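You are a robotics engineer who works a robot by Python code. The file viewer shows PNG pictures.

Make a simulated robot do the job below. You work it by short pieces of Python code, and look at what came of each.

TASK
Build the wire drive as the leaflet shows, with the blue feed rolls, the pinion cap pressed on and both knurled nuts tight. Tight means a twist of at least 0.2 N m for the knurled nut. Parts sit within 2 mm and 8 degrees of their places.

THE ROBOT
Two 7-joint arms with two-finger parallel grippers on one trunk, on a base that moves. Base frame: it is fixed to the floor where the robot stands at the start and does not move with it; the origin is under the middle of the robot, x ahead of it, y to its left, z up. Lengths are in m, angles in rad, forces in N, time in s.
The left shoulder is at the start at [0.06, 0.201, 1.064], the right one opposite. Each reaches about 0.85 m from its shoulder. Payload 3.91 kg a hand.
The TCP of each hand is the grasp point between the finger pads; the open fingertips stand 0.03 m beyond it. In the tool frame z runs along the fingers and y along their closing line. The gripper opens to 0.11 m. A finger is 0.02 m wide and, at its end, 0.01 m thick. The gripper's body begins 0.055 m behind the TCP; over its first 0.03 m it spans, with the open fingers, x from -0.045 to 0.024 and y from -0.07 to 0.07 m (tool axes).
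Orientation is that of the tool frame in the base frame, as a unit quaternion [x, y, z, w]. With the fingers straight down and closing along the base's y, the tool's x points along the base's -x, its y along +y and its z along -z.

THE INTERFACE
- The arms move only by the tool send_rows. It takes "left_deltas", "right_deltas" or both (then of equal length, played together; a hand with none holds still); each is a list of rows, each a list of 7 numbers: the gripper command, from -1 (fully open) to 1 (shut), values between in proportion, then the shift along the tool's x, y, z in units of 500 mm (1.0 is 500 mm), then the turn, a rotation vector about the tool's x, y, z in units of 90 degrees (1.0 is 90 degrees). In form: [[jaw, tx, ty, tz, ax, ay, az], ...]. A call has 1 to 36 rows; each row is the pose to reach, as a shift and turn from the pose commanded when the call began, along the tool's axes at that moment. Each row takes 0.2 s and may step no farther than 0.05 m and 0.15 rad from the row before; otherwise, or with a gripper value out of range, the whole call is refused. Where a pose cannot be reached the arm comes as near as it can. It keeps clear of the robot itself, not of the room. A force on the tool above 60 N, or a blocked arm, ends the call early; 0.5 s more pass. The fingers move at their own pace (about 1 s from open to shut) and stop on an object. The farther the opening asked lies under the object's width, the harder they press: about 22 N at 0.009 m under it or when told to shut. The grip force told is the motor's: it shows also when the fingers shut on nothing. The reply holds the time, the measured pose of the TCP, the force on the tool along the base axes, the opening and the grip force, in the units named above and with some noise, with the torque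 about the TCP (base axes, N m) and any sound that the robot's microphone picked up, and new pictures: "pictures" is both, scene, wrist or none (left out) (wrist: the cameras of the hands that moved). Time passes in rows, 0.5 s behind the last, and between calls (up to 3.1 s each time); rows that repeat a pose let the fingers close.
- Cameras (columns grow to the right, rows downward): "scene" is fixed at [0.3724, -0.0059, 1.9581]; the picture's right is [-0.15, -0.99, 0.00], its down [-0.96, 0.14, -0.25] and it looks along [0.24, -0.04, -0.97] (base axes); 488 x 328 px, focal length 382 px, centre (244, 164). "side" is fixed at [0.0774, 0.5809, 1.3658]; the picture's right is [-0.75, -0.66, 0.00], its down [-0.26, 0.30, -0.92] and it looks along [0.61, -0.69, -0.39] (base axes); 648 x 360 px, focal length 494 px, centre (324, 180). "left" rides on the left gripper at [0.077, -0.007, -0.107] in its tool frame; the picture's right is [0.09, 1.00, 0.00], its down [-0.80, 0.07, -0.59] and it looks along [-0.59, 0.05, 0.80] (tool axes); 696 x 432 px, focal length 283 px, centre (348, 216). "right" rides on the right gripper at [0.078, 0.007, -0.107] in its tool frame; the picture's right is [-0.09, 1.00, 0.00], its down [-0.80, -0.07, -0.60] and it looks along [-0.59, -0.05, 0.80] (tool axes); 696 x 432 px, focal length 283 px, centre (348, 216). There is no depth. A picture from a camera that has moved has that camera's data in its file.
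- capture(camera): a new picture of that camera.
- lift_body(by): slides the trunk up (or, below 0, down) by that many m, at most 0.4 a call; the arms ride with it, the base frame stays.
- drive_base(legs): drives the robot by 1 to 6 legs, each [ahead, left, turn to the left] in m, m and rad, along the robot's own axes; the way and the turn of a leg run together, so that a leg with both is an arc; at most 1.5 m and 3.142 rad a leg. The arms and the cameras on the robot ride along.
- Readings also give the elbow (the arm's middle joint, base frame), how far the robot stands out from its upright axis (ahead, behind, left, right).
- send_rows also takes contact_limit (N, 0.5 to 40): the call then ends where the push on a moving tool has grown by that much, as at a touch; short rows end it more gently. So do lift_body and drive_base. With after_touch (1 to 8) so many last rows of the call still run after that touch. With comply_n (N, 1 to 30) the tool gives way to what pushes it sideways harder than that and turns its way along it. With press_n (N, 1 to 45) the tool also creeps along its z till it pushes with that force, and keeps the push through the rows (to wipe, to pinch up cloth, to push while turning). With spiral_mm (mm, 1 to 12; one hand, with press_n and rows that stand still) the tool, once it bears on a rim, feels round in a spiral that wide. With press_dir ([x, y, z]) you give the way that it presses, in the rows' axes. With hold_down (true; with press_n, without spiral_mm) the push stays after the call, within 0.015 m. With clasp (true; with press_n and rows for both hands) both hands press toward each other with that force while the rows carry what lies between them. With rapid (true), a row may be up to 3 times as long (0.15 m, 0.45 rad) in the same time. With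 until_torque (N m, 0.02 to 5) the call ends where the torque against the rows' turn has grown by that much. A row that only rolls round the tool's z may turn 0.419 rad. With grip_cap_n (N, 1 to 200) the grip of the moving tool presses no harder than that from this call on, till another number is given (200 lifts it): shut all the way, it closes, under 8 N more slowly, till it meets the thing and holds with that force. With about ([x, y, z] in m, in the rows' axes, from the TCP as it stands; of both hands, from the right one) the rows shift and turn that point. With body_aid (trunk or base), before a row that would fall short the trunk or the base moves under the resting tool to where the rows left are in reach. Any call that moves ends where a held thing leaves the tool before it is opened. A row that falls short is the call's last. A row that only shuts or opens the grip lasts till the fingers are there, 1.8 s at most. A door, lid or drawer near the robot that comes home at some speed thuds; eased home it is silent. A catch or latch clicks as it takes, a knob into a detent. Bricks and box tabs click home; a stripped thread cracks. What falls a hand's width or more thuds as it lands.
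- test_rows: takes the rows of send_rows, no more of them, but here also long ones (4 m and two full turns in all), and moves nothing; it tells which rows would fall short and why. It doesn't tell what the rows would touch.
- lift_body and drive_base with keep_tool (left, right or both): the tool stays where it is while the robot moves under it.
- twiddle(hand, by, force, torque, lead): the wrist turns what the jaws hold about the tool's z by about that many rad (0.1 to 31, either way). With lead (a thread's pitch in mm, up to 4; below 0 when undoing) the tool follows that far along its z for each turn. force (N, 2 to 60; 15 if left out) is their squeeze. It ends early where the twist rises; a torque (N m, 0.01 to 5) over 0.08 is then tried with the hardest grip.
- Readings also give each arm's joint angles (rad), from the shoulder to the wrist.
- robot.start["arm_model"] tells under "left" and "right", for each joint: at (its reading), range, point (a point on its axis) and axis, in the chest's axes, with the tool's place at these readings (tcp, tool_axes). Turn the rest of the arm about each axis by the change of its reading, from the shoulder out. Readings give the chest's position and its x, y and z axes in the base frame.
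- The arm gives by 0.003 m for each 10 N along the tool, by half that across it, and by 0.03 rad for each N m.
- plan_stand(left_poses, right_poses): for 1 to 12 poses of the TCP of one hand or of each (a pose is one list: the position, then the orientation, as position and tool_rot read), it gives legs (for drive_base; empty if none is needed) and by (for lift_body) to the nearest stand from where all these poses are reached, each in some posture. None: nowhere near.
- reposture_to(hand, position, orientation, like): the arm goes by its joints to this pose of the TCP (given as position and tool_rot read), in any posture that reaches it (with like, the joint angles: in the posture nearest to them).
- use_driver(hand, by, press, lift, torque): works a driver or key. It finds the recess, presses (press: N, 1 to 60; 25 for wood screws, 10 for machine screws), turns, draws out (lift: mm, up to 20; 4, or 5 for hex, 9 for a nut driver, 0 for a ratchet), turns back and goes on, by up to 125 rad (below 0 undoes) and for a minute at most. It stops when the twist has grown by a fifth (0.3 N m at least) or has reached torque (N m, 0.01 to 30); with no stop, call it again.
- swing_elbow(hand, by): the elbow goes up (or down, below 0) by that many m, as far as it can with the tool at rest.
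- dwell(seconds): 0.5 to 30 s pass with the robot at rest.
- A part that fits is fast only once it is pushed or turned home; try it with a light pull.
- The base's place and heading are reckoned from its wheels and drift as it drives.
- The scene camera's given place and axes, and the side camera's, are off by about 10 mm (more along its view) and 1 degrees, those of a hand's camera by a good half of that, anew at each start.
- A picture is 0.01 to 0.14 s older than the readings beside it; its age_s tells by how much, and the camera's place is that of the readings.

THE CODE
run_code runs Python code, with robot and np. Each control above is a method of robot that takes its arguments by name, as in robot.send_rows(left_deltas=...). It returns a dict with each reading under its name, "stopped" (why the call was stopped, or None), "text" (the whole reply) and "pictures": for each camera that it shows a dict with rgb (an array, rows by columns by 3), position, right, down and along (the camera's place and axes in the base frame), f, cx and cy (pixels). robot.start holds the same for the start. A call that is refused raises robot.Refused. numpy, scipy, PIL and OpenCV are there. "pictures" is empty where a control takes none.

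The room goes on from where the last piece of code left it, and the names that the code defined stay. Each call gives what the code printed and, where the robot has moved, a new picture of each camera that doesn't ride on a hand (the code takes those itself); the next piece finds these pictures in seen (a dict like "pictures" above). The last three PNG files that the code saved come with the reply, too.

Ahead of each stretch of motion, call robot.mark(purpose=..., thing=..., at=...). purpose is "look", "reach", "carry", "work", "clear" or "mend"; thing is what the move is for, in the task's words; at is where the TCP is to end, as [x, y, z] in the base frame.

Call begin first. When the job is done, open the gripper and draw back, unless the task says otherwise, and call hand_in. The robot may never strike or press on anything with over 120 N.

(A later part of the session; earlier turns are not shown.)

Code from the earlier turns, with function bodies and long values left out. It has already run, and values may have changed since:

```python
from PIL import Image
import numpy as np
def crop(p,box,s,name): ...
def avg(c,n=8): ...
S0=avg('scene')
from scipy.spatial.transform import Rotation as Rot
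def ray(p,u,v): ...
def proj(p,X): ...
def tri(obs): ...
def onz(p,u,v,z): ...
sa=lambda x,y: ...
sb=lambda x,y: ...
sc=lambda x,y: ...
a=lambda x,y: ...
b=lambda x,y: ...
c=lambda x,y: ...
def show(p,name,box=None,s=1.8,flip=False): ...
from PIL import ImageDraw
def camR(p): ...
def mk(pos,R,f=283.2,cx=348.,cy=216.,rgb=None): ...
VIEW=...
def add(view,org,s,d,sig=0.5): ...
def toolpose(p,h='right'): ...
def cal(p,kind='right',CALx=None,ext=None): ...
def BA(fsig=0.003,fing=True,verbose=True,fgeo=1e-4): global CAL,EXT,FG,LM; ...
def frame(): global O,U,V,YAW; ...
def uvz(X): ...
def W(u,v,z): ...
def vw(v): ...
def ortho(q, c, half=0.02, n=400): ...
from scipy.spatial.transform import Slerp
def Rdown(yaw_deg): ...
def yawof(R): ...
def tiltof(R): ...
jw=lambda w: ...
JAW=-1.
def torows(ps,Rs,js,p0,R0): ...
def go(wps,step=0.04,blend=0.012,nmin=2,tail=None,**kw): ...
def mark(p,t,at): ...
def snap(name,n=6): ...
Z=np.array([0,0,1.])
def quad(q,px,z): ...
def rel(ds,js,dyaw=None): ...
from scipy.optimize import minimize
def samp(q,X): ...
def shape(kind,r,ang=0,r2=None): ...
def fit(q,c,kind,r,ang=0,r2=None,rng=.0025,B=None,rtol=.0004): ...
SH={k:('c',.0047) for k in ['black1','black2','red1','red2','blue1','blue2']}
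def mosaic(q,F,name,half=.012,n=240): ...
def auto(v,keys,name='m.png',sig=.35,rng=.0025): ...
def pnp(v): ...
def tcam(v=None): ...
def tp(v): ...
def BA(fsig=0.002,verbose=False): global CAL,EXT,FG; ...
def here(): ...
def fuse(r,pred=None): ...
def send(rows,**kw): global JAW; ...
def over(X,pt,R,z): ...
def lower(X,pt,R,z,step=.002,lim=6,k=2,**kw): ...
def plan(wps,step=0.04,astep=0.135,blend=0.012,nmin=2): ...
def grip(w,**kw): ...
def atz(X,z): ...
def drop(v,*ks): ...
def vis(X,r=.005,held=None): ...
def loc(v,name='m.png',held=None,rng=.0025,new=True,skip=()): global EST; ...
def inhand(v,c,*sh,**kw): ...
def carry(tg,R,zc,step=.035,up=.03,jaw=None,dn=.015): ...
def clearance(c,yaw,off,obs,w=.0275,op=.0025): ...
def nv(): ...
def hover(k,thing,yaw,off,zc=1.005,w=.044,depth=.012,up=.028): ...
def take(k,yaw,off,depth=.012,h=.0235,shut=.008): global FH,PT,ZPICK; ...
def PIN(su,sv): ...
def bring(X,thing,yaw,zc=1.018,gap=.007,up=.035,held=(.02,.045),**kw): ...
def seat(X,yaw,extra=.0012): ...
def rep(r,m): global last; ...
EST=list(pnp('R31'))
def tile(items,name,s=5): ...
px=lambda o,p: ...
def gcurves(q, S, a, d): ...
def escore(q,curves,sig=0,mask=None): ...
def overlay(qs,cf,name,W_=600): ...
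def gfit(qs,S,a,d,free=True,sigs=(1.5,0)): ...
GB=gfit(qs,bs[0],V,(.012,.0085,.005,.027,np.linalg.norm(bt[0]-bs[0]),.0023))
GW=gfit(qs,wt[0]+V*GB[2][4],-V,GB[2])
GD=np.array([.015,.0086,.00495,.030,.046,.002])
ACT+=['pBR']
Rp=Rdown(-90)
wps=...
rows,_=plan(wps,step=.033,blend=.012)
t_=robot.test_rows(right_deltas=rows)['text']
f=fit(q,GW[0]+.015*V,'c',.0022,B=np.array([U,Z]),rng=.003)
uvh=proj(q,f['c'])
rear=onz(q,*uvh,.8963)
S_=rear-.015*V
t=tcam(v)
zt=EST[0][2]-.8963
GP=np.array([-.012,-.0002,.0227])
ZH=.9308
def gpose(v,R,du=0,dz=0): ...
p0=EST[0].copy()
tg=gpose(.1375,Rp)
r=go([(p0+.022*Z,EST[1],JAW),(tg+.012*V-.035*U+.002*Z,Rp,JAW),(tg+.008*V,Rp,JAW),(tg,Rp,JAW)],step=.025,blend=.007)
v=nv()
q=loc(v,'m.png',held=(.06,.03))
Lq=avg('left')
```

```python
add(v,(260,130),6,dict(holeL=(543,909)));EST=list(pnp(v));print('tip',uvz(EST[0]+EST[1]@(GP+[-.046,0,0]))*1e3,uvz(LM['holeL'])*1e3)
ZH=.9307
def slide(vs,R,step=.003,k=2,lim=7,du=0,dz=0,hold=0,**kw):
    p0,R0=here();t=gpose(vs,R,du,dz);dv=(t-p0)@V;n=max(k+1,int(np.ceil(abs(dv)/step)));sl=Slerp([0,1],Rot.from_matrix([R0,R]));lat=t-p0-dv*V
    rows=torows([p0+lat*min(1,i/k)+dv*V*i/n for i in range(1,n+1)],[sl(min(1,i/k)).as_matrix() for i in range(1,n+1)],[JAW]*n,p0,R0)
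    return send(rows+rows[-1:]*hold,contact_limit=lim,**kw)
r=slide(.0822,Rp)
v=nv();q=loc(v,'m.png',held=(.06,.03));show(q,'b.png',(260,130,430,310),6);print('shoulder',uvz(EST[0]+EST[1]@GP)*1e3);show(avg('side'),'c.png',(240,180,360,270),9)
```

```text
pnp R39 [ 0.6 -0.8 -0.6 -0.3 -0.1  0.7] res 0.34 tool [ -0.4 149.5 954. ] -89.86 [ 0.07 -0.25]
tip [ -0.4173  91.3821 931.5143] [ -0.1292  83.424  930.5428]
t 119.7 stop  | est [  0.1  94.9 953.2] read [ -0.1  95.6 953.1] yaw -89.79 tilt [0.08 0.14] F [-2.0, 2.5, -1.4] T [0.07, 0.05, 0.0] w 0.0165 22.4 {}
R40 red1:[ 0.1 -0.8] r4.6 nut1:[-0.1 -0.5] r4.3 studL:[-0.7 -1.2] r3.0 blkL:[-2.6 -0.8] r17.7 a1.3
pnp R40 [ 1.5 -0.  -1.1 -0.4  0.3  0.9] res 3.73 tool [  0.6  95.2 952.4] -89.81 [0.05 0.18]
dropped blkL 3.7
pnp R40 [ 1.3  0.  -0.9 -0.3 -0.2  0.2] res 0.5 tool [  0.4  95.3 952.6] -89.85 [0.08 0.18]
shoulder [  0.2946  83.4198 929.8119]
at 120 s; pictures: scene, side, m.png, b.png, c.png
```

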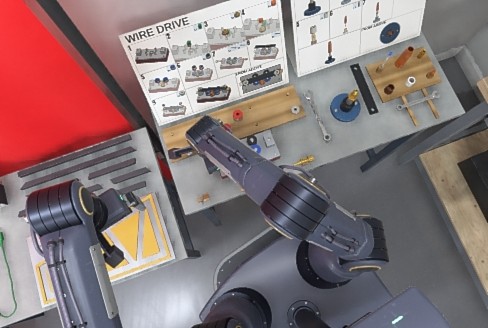

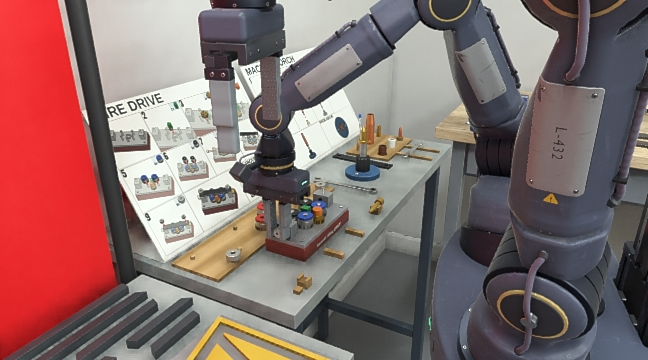

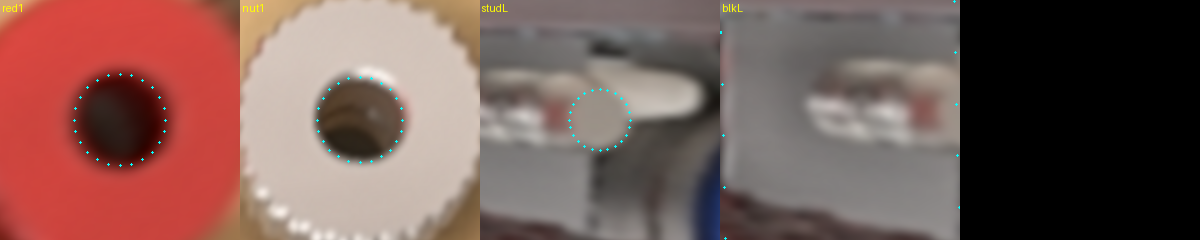

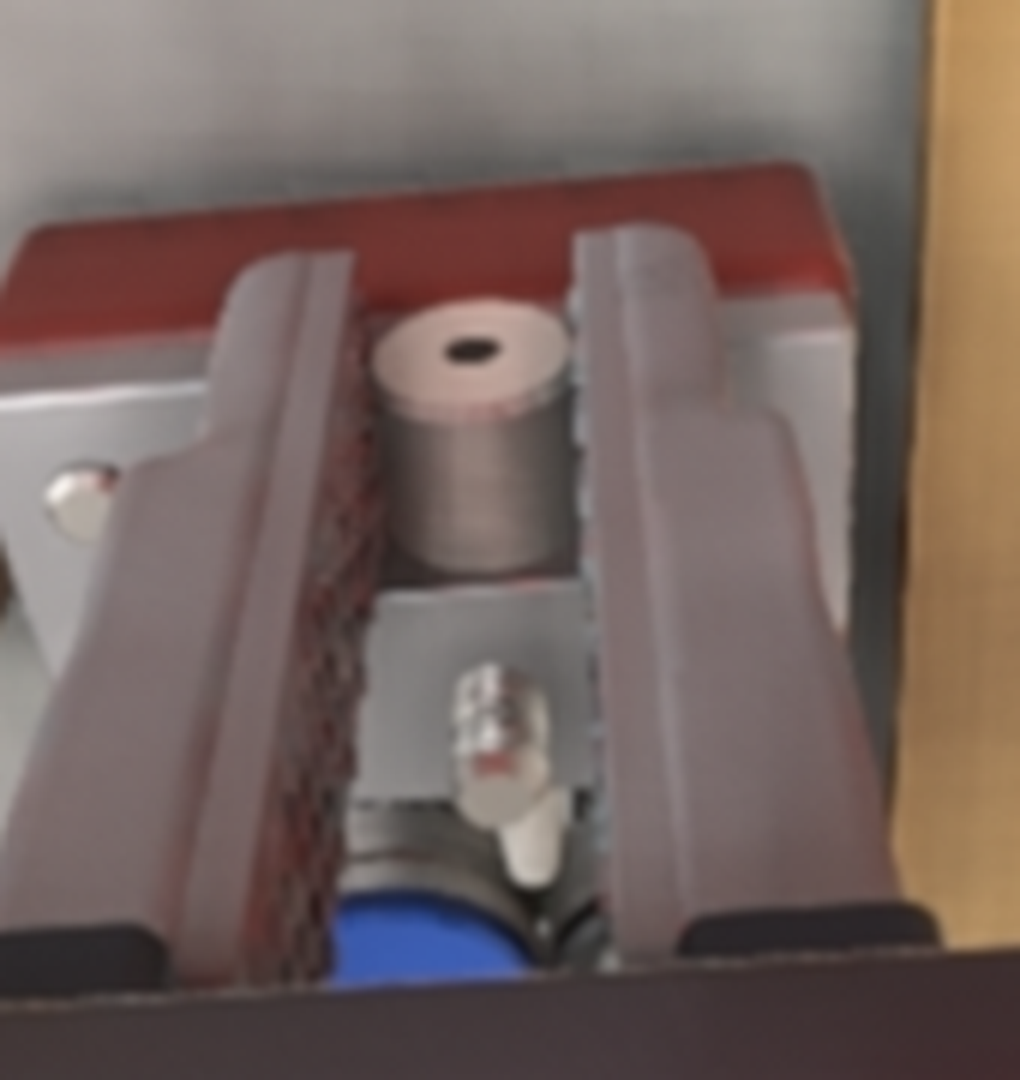

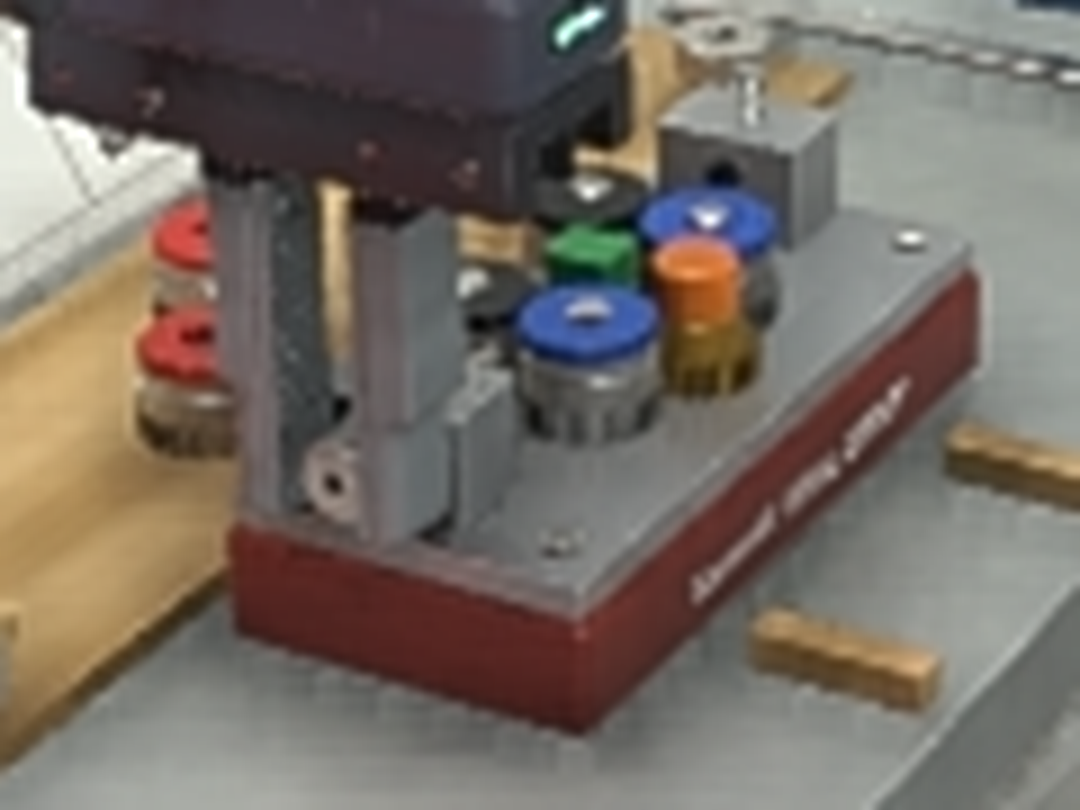

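```python
mark('clear','white wire guide',atz(EST[0],1.0));grip(.031)
GP=np.array([.012,0,.023]);tg=GB[0]-Rp@GP
mark('reach','brass wire guide',tg)
r=carry(tg+.024*Z,Rp,1.0,up=.028)
v=nv();q=snap(v);EXT[v]=np.r_[EST[0]-toolpose(VIEW[v][1])[0],0,0,0];q=vw(v);show(q,'a.png')
G2=gfit([q],GB[0],V,GD,free=False);overlay([q],lambda q:gcurves(q,*G2),'b.png',700)
```

```text
t 120.7 stop  | est [  0.2  94.8 953.2] read [  0.   94.2 953.9] yaw -89.8 tilt [0.04 0.13] F [0.1, -0.1, 0.1] T [-0.03, -0.02, 0.0] w 0.0318 0.0 {'right_mean force': [-0.85, 0.61, -0.54]}
t 124.5 stop  | est [ -85.9 -175.4  943.5] read [ -86.1 -174.7  943.8] yaw -90.36 tilt [-0.11 -0.19] F [0.4, 0.4, -0.6] T [-0.03, -0.01, 0.02] w 0.0318 0.0 {}
S [ -84.9 -164.7  896.4] axis u,z deg [ 0.1 -1. ] d [15.   8.6  5.  30.  46.   2. ]
at 125 s; pictures: scene, side, a.png, b.png
```

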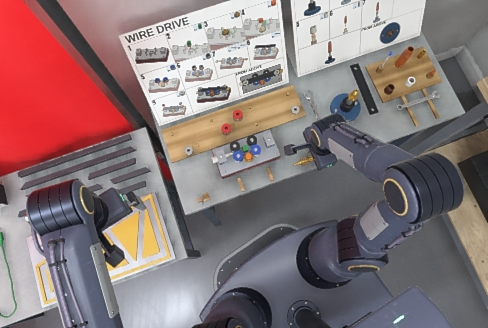

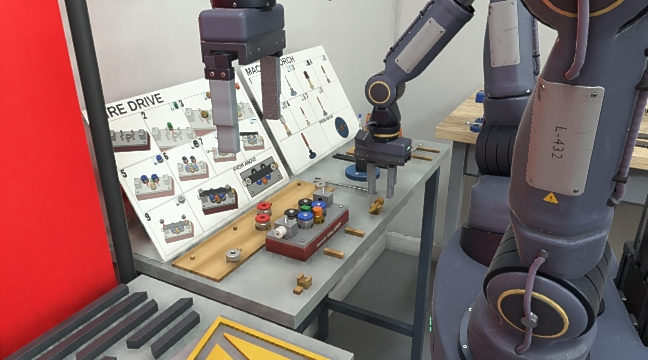

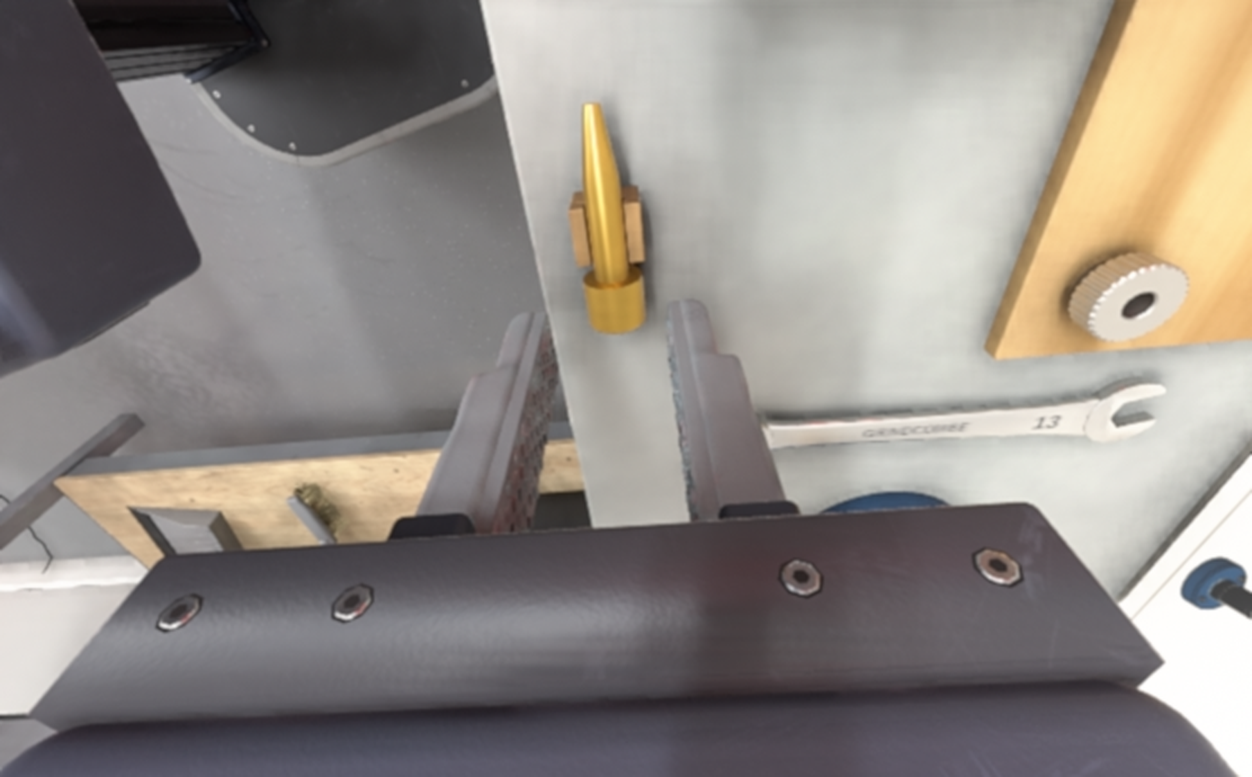

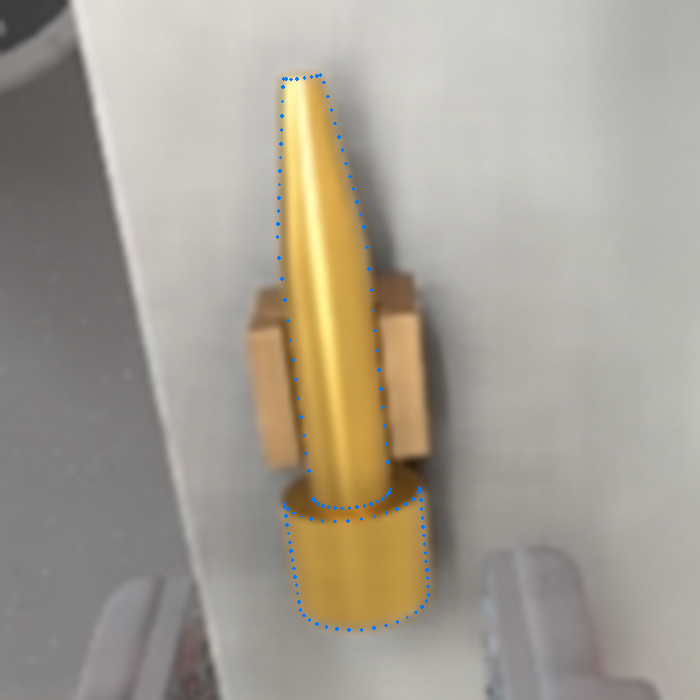

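```python
EST[0]=EST[0]+(GB[0]-G2[0])*[1,1,0]
r=lower(GB[0],GP,Rp,.8963+GP[2],step=.0045,lim=5)
assert abs(r['right_force'][2])<2.5 and not r['stopped']
grip(0);v=nv();q=loc(v,'m.png');t=tcam(v);zt=EST[0][2]-.8963
def gin(v,z,x0):
    t=tcam(v);un=lambda x:(np.array([x0+x[0]/1e3,x[1]/1e3,z]),np.array([np.sign(x0),x[2]*.03,0]),GD);x=np.zeros(3)
    for sg in (1.5,0): x=minimize(lambda x:-escore(t,gcurves(t,*un(x)),sg),x,method='Nelder-Mead',options=dict(initial_simplex=np.r_[[x],x+.4*np.eye(3)],xatol=.02,fatol=1e-3)).x
    print('guide in hand',un(x)[:2]);overlay([t],lambda q:gcurves(q,*un(x)),'b.png',700);return un(x)[0]
GP=gin(v,zt,.012)
mark('carry','brass wire guide',gpose(-.0837,Rp));p0=EST[0].copy();tg=gpose(-.1375,Rp)
r=go([(p0+.022*Z,EST[1],JAW),(tg-.012*V-.035*U+.002*Z,Rp,JAW),(tg-.008*V,Rp,JAW),(tg,Rp,JAW)],step=.025,blend=.007)
v=nv();q=loc(v,'c.png');show(q,'a.png');gin(v,zt,.012);print('tip',uvz(EST[0]+EST[1]@(GP+[.046,0,0]))*1e3)
```

```text
t 126.2 stop  | est [ -85.2 -176.2  919.6] read [ -84.6 -176.3  919.9] yaw -89.89 tilt [0.14 0.39] F [-0.6, -0.9, 0.6] T [0.04, 0.02, 0.01] w 0.0318 0.0 {}
t 127.2 stop  | est [ -85.1 -176.3  919.7] read [ -85.1 -176.3  919.9] yaw -89.89 tilt [0.13 0.38] F [-0.1, 0.4, 0.0] T [0.01, -0.02, -0.01] w 0.0166 22.1 {'right_mean force': [0.06, -0.23, 0.39]}
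R42 nut2:[ 1.3 -0.5] r4.1
pnp R42 [-0.1  0.1 -0.2  0.1  0.3  0. ] res 0.02 tool [ -85.7 -176.2  919.2] -89.97 [0.12 0.37]
guide in hand (array([ 0.0123, -0.0003,  0.0229]), array([1.    , 0.0073, 0.    ]))
t 129.5 stop  | est [   0.4 -150.   953.4] read [   0.6 -150.3  953.2] yaw -89.83 tilt [-0.11 -0.14] F [-0.8, -0.2, -0.1] T [-0.04, -0.01, 0.0] w 0.0166 21.9 {}
R43 nut2:[-0.2  0.4] r3.9
pnp R43 [ 0.1 -0.9  0.6 -1.1 -0.4 -0.3] res 0.16 tool [   0.7 -150.4  953.2] -89.87 [-0.19 -0.18]
guide in hand (array([ 0.0124, -0.0002,  0.0229]), array([1.    , 0.0074, 0.    ]))
tip [  0.1942 -92.1187 930.143 ]
at 129 s; pictures: scene, side, c.png, a.png, b.png
```

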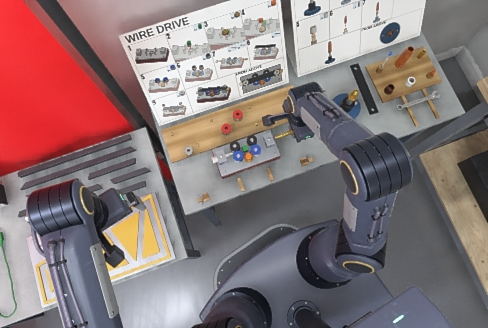

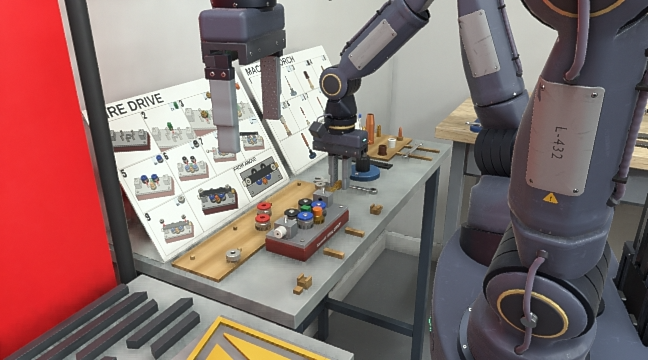

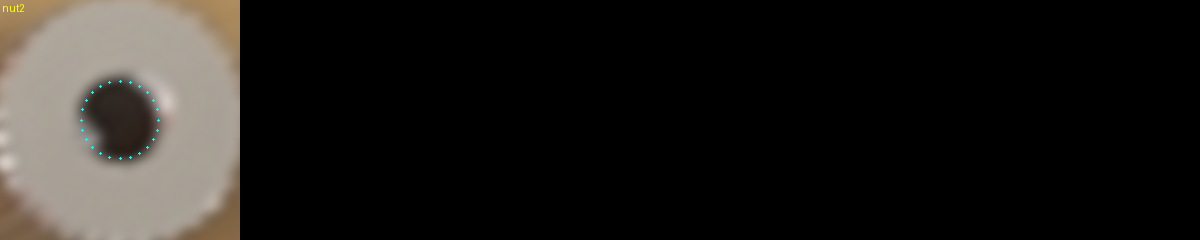

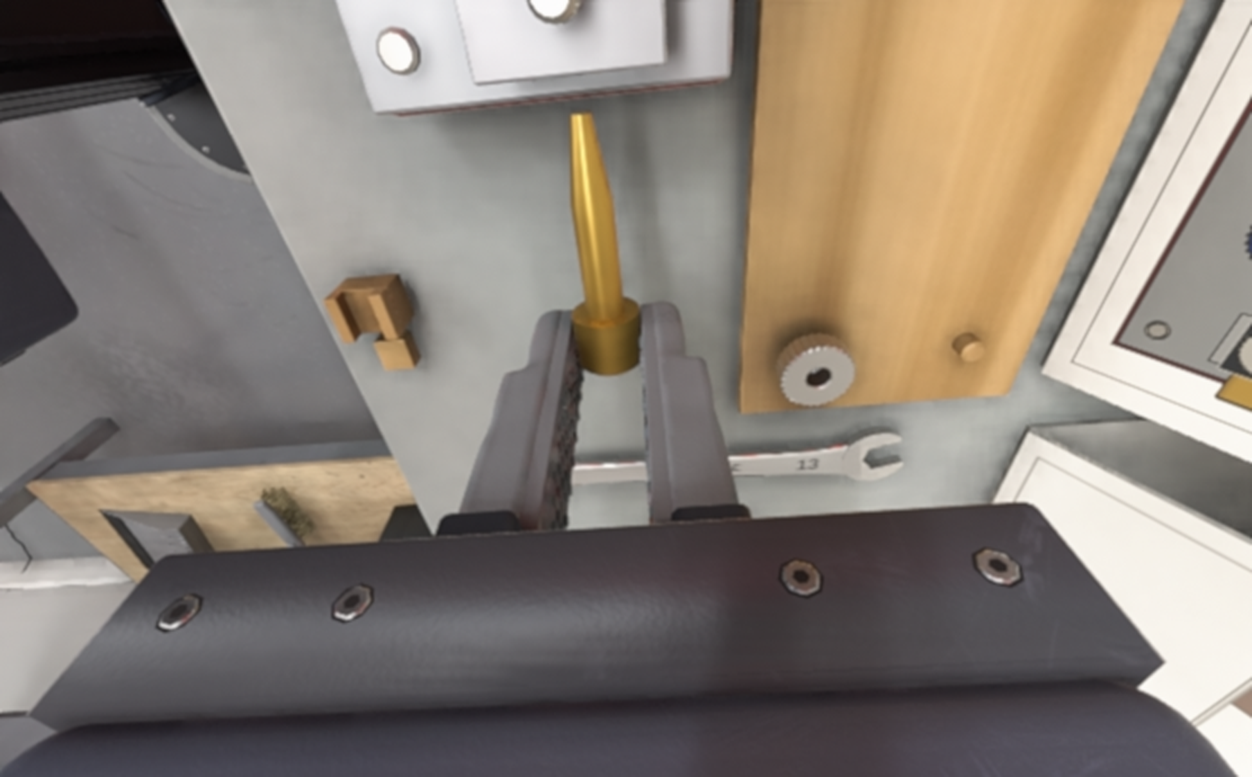

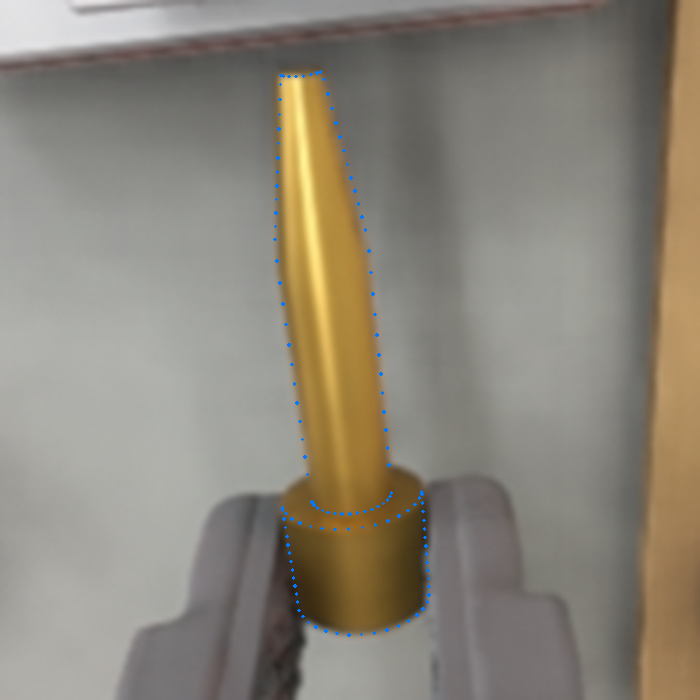

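```python
add(v,(0,0),1.8,dict(Rof=(474,84),Rob=(665,63),scrR=(396,50)));EST=list(pnp(v));print('tip',uvz(EST[0]+EST[1]@(GP+[.046,.0003,0]))*1e3)
Rp=Rdown(-89.7);ZH=.9305
r=slide(-.0820,Rp)
v=nv();q=loc(v,'m.png');show(q,'b.png',(230,20,450,240),5);print('shoulder',uvz(EST[0]+EST[1]@GP)*1e3)
tile([('R33',(0,100,260,320))],'a.png',4)
```

```text
pnp R43 [ 0.2 -0.4  1.3 -0.8  0.5 -1.9] res 0.39 tool [   0.7 -149.8  953.9] -89.96 [-0.23 -0.15]
tip [  0.5247 -91.5659 930.7975]
t 133.6 stop  | est [  0.2 -94.9 953.2] read [ -0.  -95.6 952.9] yaw -89.91 tilt [ 0.43 -0.07] F [1.3, -4.3, -1.4] T [-0.09, -0.03, 0.0] w 0.0166 22.0 {}
R44 studR:[0.  2.4] r3.0 blkR:[0.7 1. ] r17.9 a0.2 pFR:[0.2 1.2] r4.1 pBR:[0.3 1.1] r4.0
pnp R44 [ 0.4 -0.1  1.  -0.1  0.2  0.4] res 2.7 tool [ -0.1 -96.1 953.4] -89.93 [ 0.36 -0.09]
dropped studR 2.7
pnp R44 [ 0.2 -0.1  0.3 -0.3 -0.3 -1. ] res 0.75 tool [ -0.3 -96.1 952.8] -90.01 [ 0.38 -0.1 ]
shoulder [ -0.4334 -83.8025 929.8198]
at 134 s; pictures: scene, side, m.png, b.png, a.png
```

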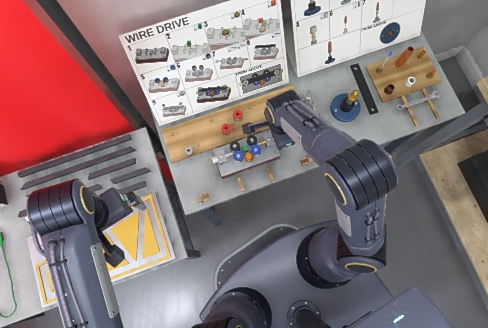

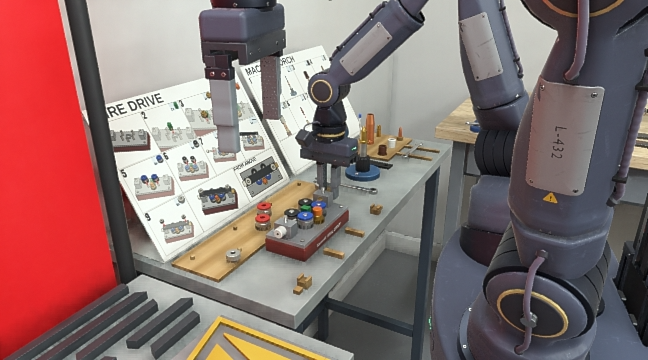

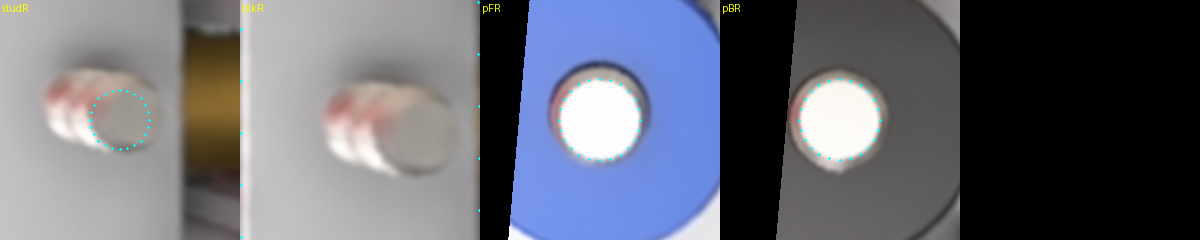

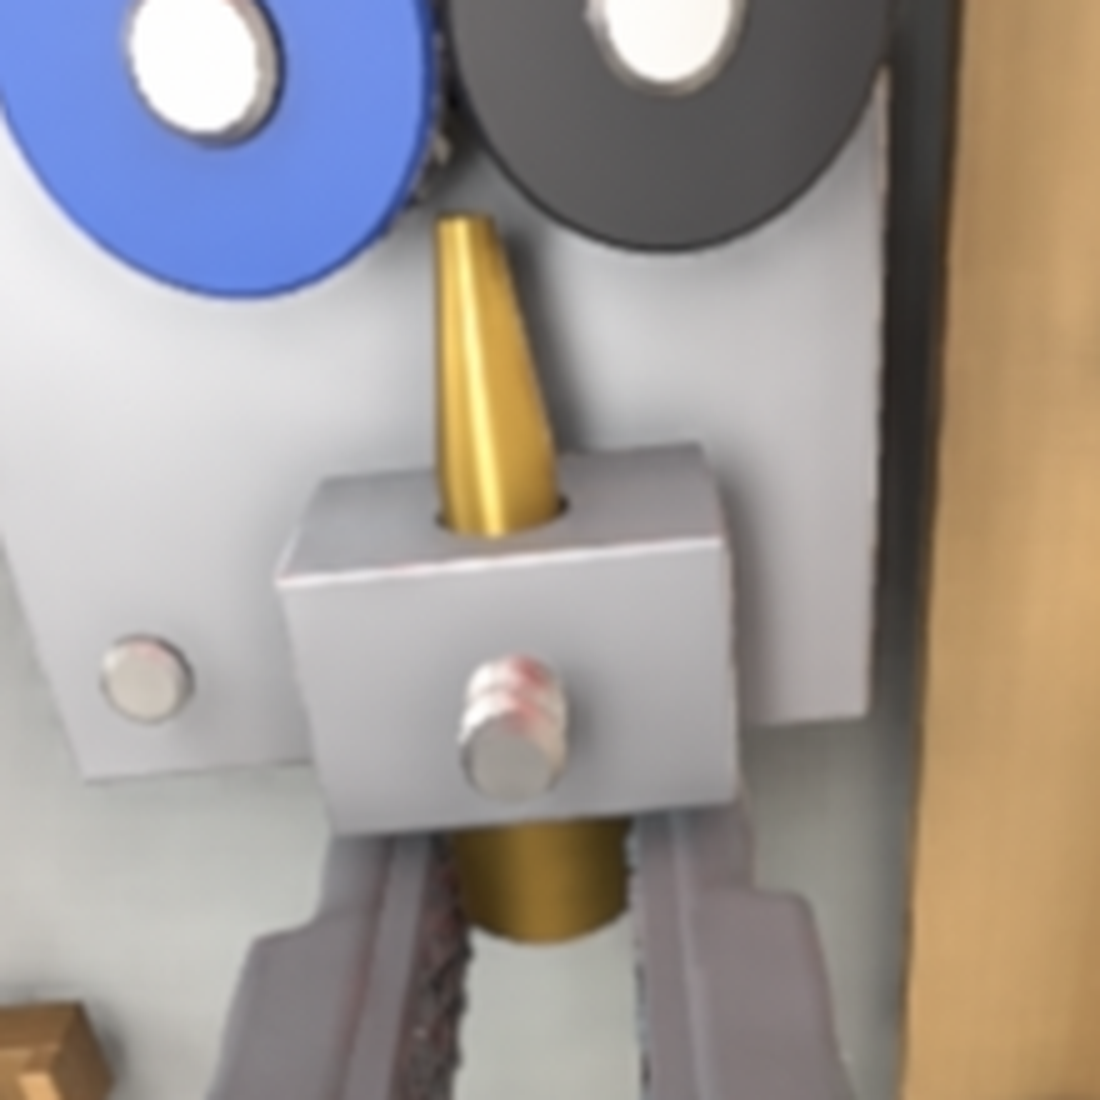

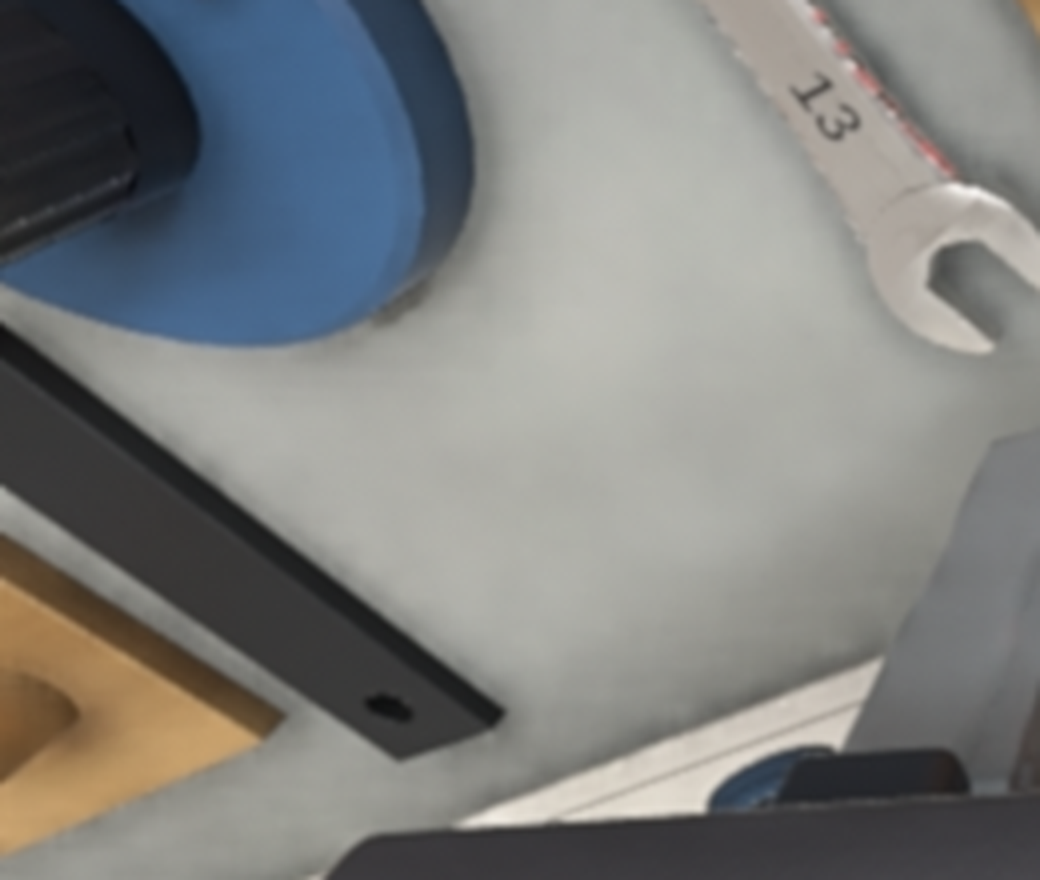

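```python
p33=lambda x,y:np.array([x/4,100+y/4]);p1=lambda x,y:np.array([x/6,y/6])
def T(n,*ob): X,e=tri([(vw(v),p) for v,p in ob]);print(n,(uvz(X)*1e3).round(1),e);return X
T('H1',('R33',p33(388,707)),('R1',p1(366,807)),('S0',sc(378,343)))
T('farL top',('R33',p33(493,728)),('R1',p1(443,864)),('S0',sc(351,330)))
T('farL bot',('R33',p33(507,713)),('R1',p1(457,856)))
T('farR top',('R33',p33(400,761)),('R1',p1(328,845)),('S0',sc(393,316)))
T('board far',('R33',p33(266,740)),('R1',p1(218,774)),('S0',sc(427,331)))
T('torch',('S0',sc(381,455)),('R1',(1,85)),('D0',(363,131.5)))
for n,v_,p in [('nearL','R1',p1(145,84)),('nearL','S0',sc(449,575)),('nearR','S0',sc(494,561)),('H2','R1',p1(96,146)),('board near','S0',sc(514,512)),('board edge','R1',p1(0,330)),('board edge','R33',p33(0,573))]: print(n,(uvz(onz(vw(v_),*p,.8855 if 'board' not in n else .8873))*1e3).round(1))
f=fit(vw('R1'),W(.028,-.334,.894),'c',.044,rng=.004,rtol=.002);print('disc',uvz(f['c']),f['r'])
T('liner foot',('S0',sc(497,350)),('D0',sb(892,85)))
Dn=avg('side');show(Dn,'a.png',(335,100,440,190),10);show(S0,'b.png',(325,35,445,135),9)
print(uvz(LM['brH1']),uvz(LM['brH2']),uvz(LM['bdFR']))
```

```text
H1 [ 138.  -418.2  885.8] [array([-0.2,  0.2]), array([ 0.3, -0.1]), array([ 0., -0.])]
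farL top [ 152.8 -406.8  884. ] [array([-0.5, -0. ]), array([0.4, 0. ]), array([ 0. , -0.1])]
farL bot [ 153.6 -408.5  878. ] [array([-0.2, -0.4]), array([-0. ,  0.3])]
farR top [ 152.4 -435.8  883. ] [array([0.1, 0.1]), array([0.1, 0.2]), array([0.1, 0.1])]
board far [ 134.  -450.1  886.6] [array([-0.1,  0.8]), array([0.7, 0. ]), array([0.2, 0.1])]
torch [  33.4 -342.3  996.2] [array([ 1. , -0.3]), array([7.6, 0.7]), array([ 0.4, -1.1])]
nearL [ -17.8 -396.4  885.5]
nearL [ -17.9 -396.1  885.5]
nearR [ -19.  -425.6  885.5]
H2 [  -4.9 -411.9  885.5]
board near [   5.4 -449.5  887.3]
board edge [  34.3 -448.7  887.3]
board edge [  80.9 -447.3  887.3]
disc [ 0.0279 -0.3327  0.894 ] 0.04462634737806135
liner foot [ 108.4 -483.1  890. ] [array([-0.4, -0.4]), array([0.7, 0.1])]
[ 0.1381 -0.4182  0.8858] [-0.0048 -0.4117  0.8859] [ 0.0474 -0.2137  0.8863]
at 134 s; pictures: a.png, b.png
```

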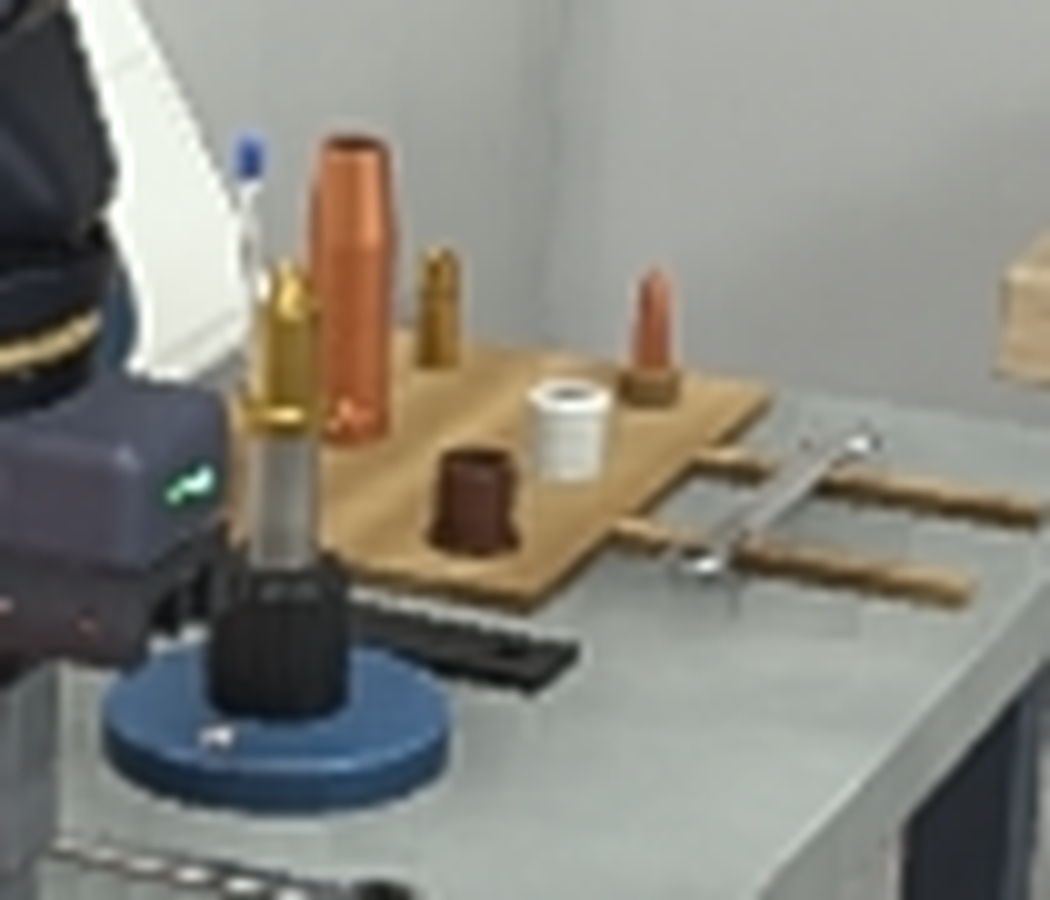

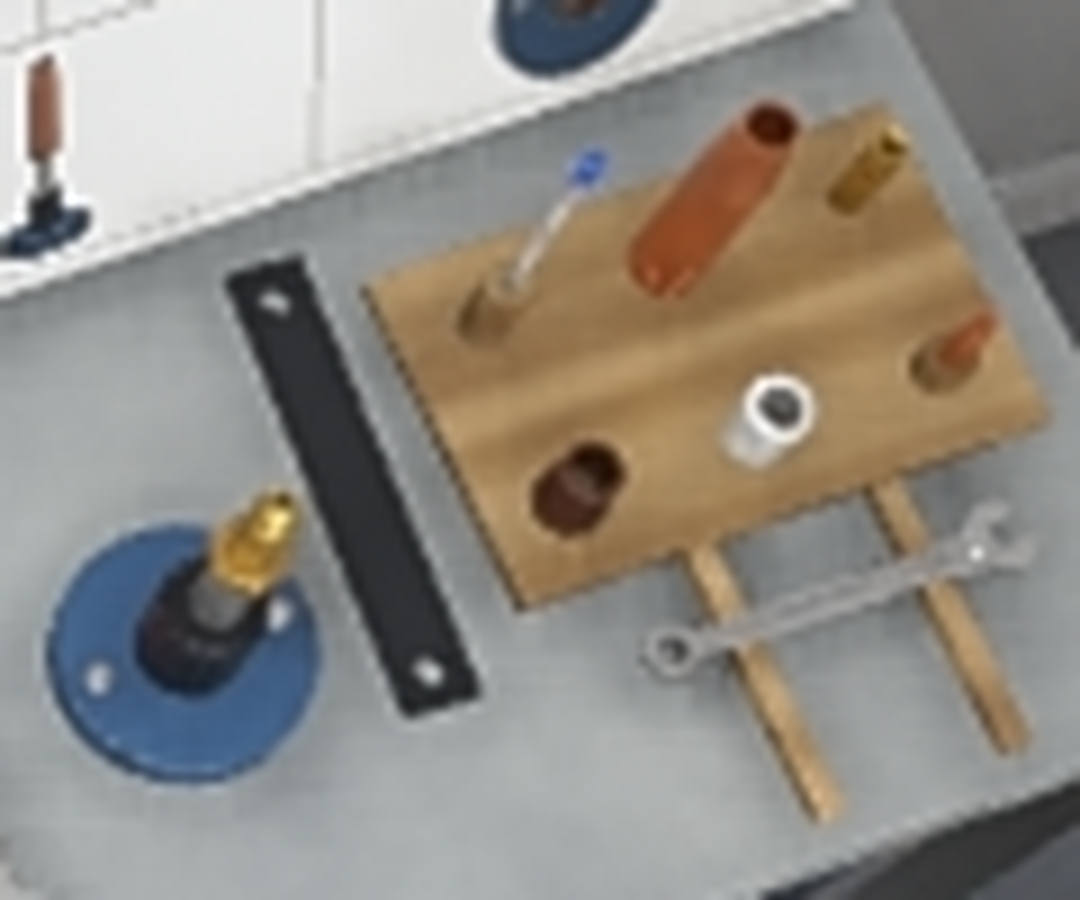

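```python
da=lambda x,y:np.array([335+x/10,100+y/10]);sb2=lambda x,y:np.array([325+x/9,35+y/9])
T('liner top',('S0',sb2(593,160)),('D0',da(249,138)));T('nozzle top',('S0',sb2(772,125)),('D0',da(354,143)));T('torch top',('S0',sb2(283,500)),('D0',da(290,264)));T('brown',('S0',sb2(594,467)),('D0',da(478,455)))
T('nearL',('S0',sb2(406,720)),('D0',da(533,680)),('R1',p1(145,84)));T('nearR',('S0',sb2(483,695)),('D0',da(581,647)));T('board near',('S0',sb2(526,607)),('D0',da(527,594)))
T('H2',('S0',sb2(430,671)),('D0',da(514,650)),('R1',p1(96,146)))
t=tcam()
for p in [(160,557),(1030,503),(30,713),(1163,662)]:
    o,d=ray(t,p[0]/1.8,p[1]/1.8);print([(o+d*(x-o[0])/d[0]).round(4) for x in (.02,.024)])
qd=cal(Dn,'side',None,EXT['D0'])
im=Image.fromarray(Dn['rgb']).crop((290,70,390,210)).resize((800,1120),Image.LANCZOS);dr=ImageDraw.Draw(im)
def box(dr,q,x0,x1,y0,y1,z0,z1,col):
    import itertools
    C_=np.array(list(itertools.product((x0,x1),(y0,y1),(z0,z1))));uv=(proj(q,EST[0]+C_@EST[1].T)-[290,70])*8
    for i in range(8):
        for j in range(i):
            if (C_[i]!=C_[j]).sum()==1: dr.line([*uv[i],*uv[j]],fill=col)
box(dr,qd,-.022,.022,-.06,.06,-.055,-.105,(255,255,0));im.save('a.png')
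```

```text
liner top [ 107.  -480.4  995.1] [array([0.1, 0.1]), array([-0.1, -0. ])]
nozzle top [ 105.7 -551.2  976.2] [array([0.1, 0.1]), array([-0.1, -0. ])]
torch top [  29.6 -335.  1009.4] [array([0.2, 0.2]), array([-0.3, -0. ])]
brown [  35.1 -480.7  913.5] [array([0.1, 0.1]), array([-0.2, -0. ])]
nearL [ -17.7 -396.7  885.4] [array([-0.2, -0.1]), array([0.3, 0.1]), array([-0.2,  0.1])]
nearR [ -19.  -425.4  885.2] [array([0., 0.]), array([-0.1, -0. ])]
board near [   5.6 -451.1  887.1] [array([-0.2, -0.2]), array([0.4, 0. ])]
H2 [  -5.3 -411.4  886.5] [array([-0.,  0.]), array([-0.1,  0.1]), array([-0.5, -0.2])]
[array([ 0.02  , -0.0589, -0.0535]), array([ 0.024 , -0.0538, -0.0566])]
[array([ 0.02  ,  0.0572, -0.0531]), array([ 0.024 ,  0.0538, -0.0563])]
[array([ 0.02  , -0.0586, -0.073 ]), array([ 0.024 , -0.0535, -0.0747])]
[array([ 0.02  ,  0.0574, -0.0728]), array([ 0.024 ,  0.054 , -0.0745])]
at 134 s; pictures: a.png
```

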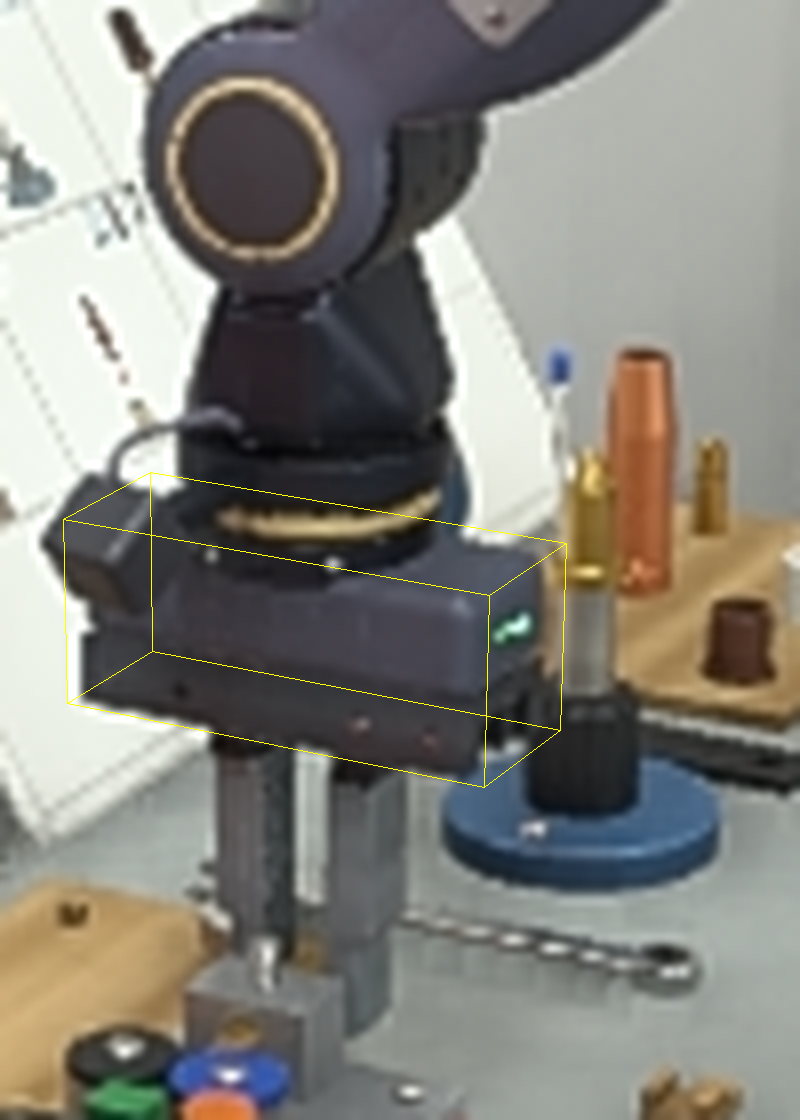

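```python
add('R33',(0,0),1,dict(brH1=p33(388,707)));add('D0',(0,0),1,dict(brH2=da(514,650)))
mark('clear','brass wire guide',atz(EST[0],1.0));send(rel([(0,-.8,0)],jw(.039)))
BC=(LM['brH1']+LM['brH2'])/2;e=uvz(LM['brH1'])-uvz(LM['brH2']);BY=np.degrees(np.arctan2(e[1],e[0]));print(uvz(BC),BY)
Rp=Rdown(BY);tg=over(BC,[-.002,0,0],Rp,.9115);p0=EST[0].copy()
mark('reach','bridge',tg)
r=go([(p0+.035*Z-.003*V,EST[1],JAW),(W(.012,-.19,1.062),Rdown(-60),JAW),(atz(tg,1.07)+.02*V,Rp,JAW),(atz(tg,1.03),Rp,JAW),(atz(tg,.968),Rp,JAW)],step=.04,blend=.015)
v=nv();q=snap(v);EXT[v]=np.r_[EST[0]-toolpose(VIEW[v][1])[0],0,0,0];q=vw(v);show(q,'a.png')
SH['brH1']=SH['brH2']=('c',.0045);F=auto(v,['brH1','brH2'],'b.png',rng=.003);show(avg('side'),'c.png',(320,60,440,190),8)
```

```text
t 135.2 stop  | est [ -0.3 -95.9 953. ] read [ -0.3 -94.9 953.3] yaw -89.84 tilt [ 0.39 -0.07] F [0.1, 0.0, 0.4] T [-0.02, 0.0, -0.03] w 0.0387 0.0 {}
[ 0.0667 -0.415   0.8859] -2.6180514191141113
t 139.4 stop  | est [  66.2 -414.4  968. ] read [  67.8 -414.   968.1] yaw -2.44 tilt [-0.13  0.01] F [0.4, -0.2, -0.2] T [0.0, -0.03, 0.0] w 0.0387 0.0 {}
R45 brH1:[-1.  -1.2] r4.5 brH2:[-1.3 -0.5] r4.6
at 139 s; pictures: scene, side, a.png, b.png, c.png
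```

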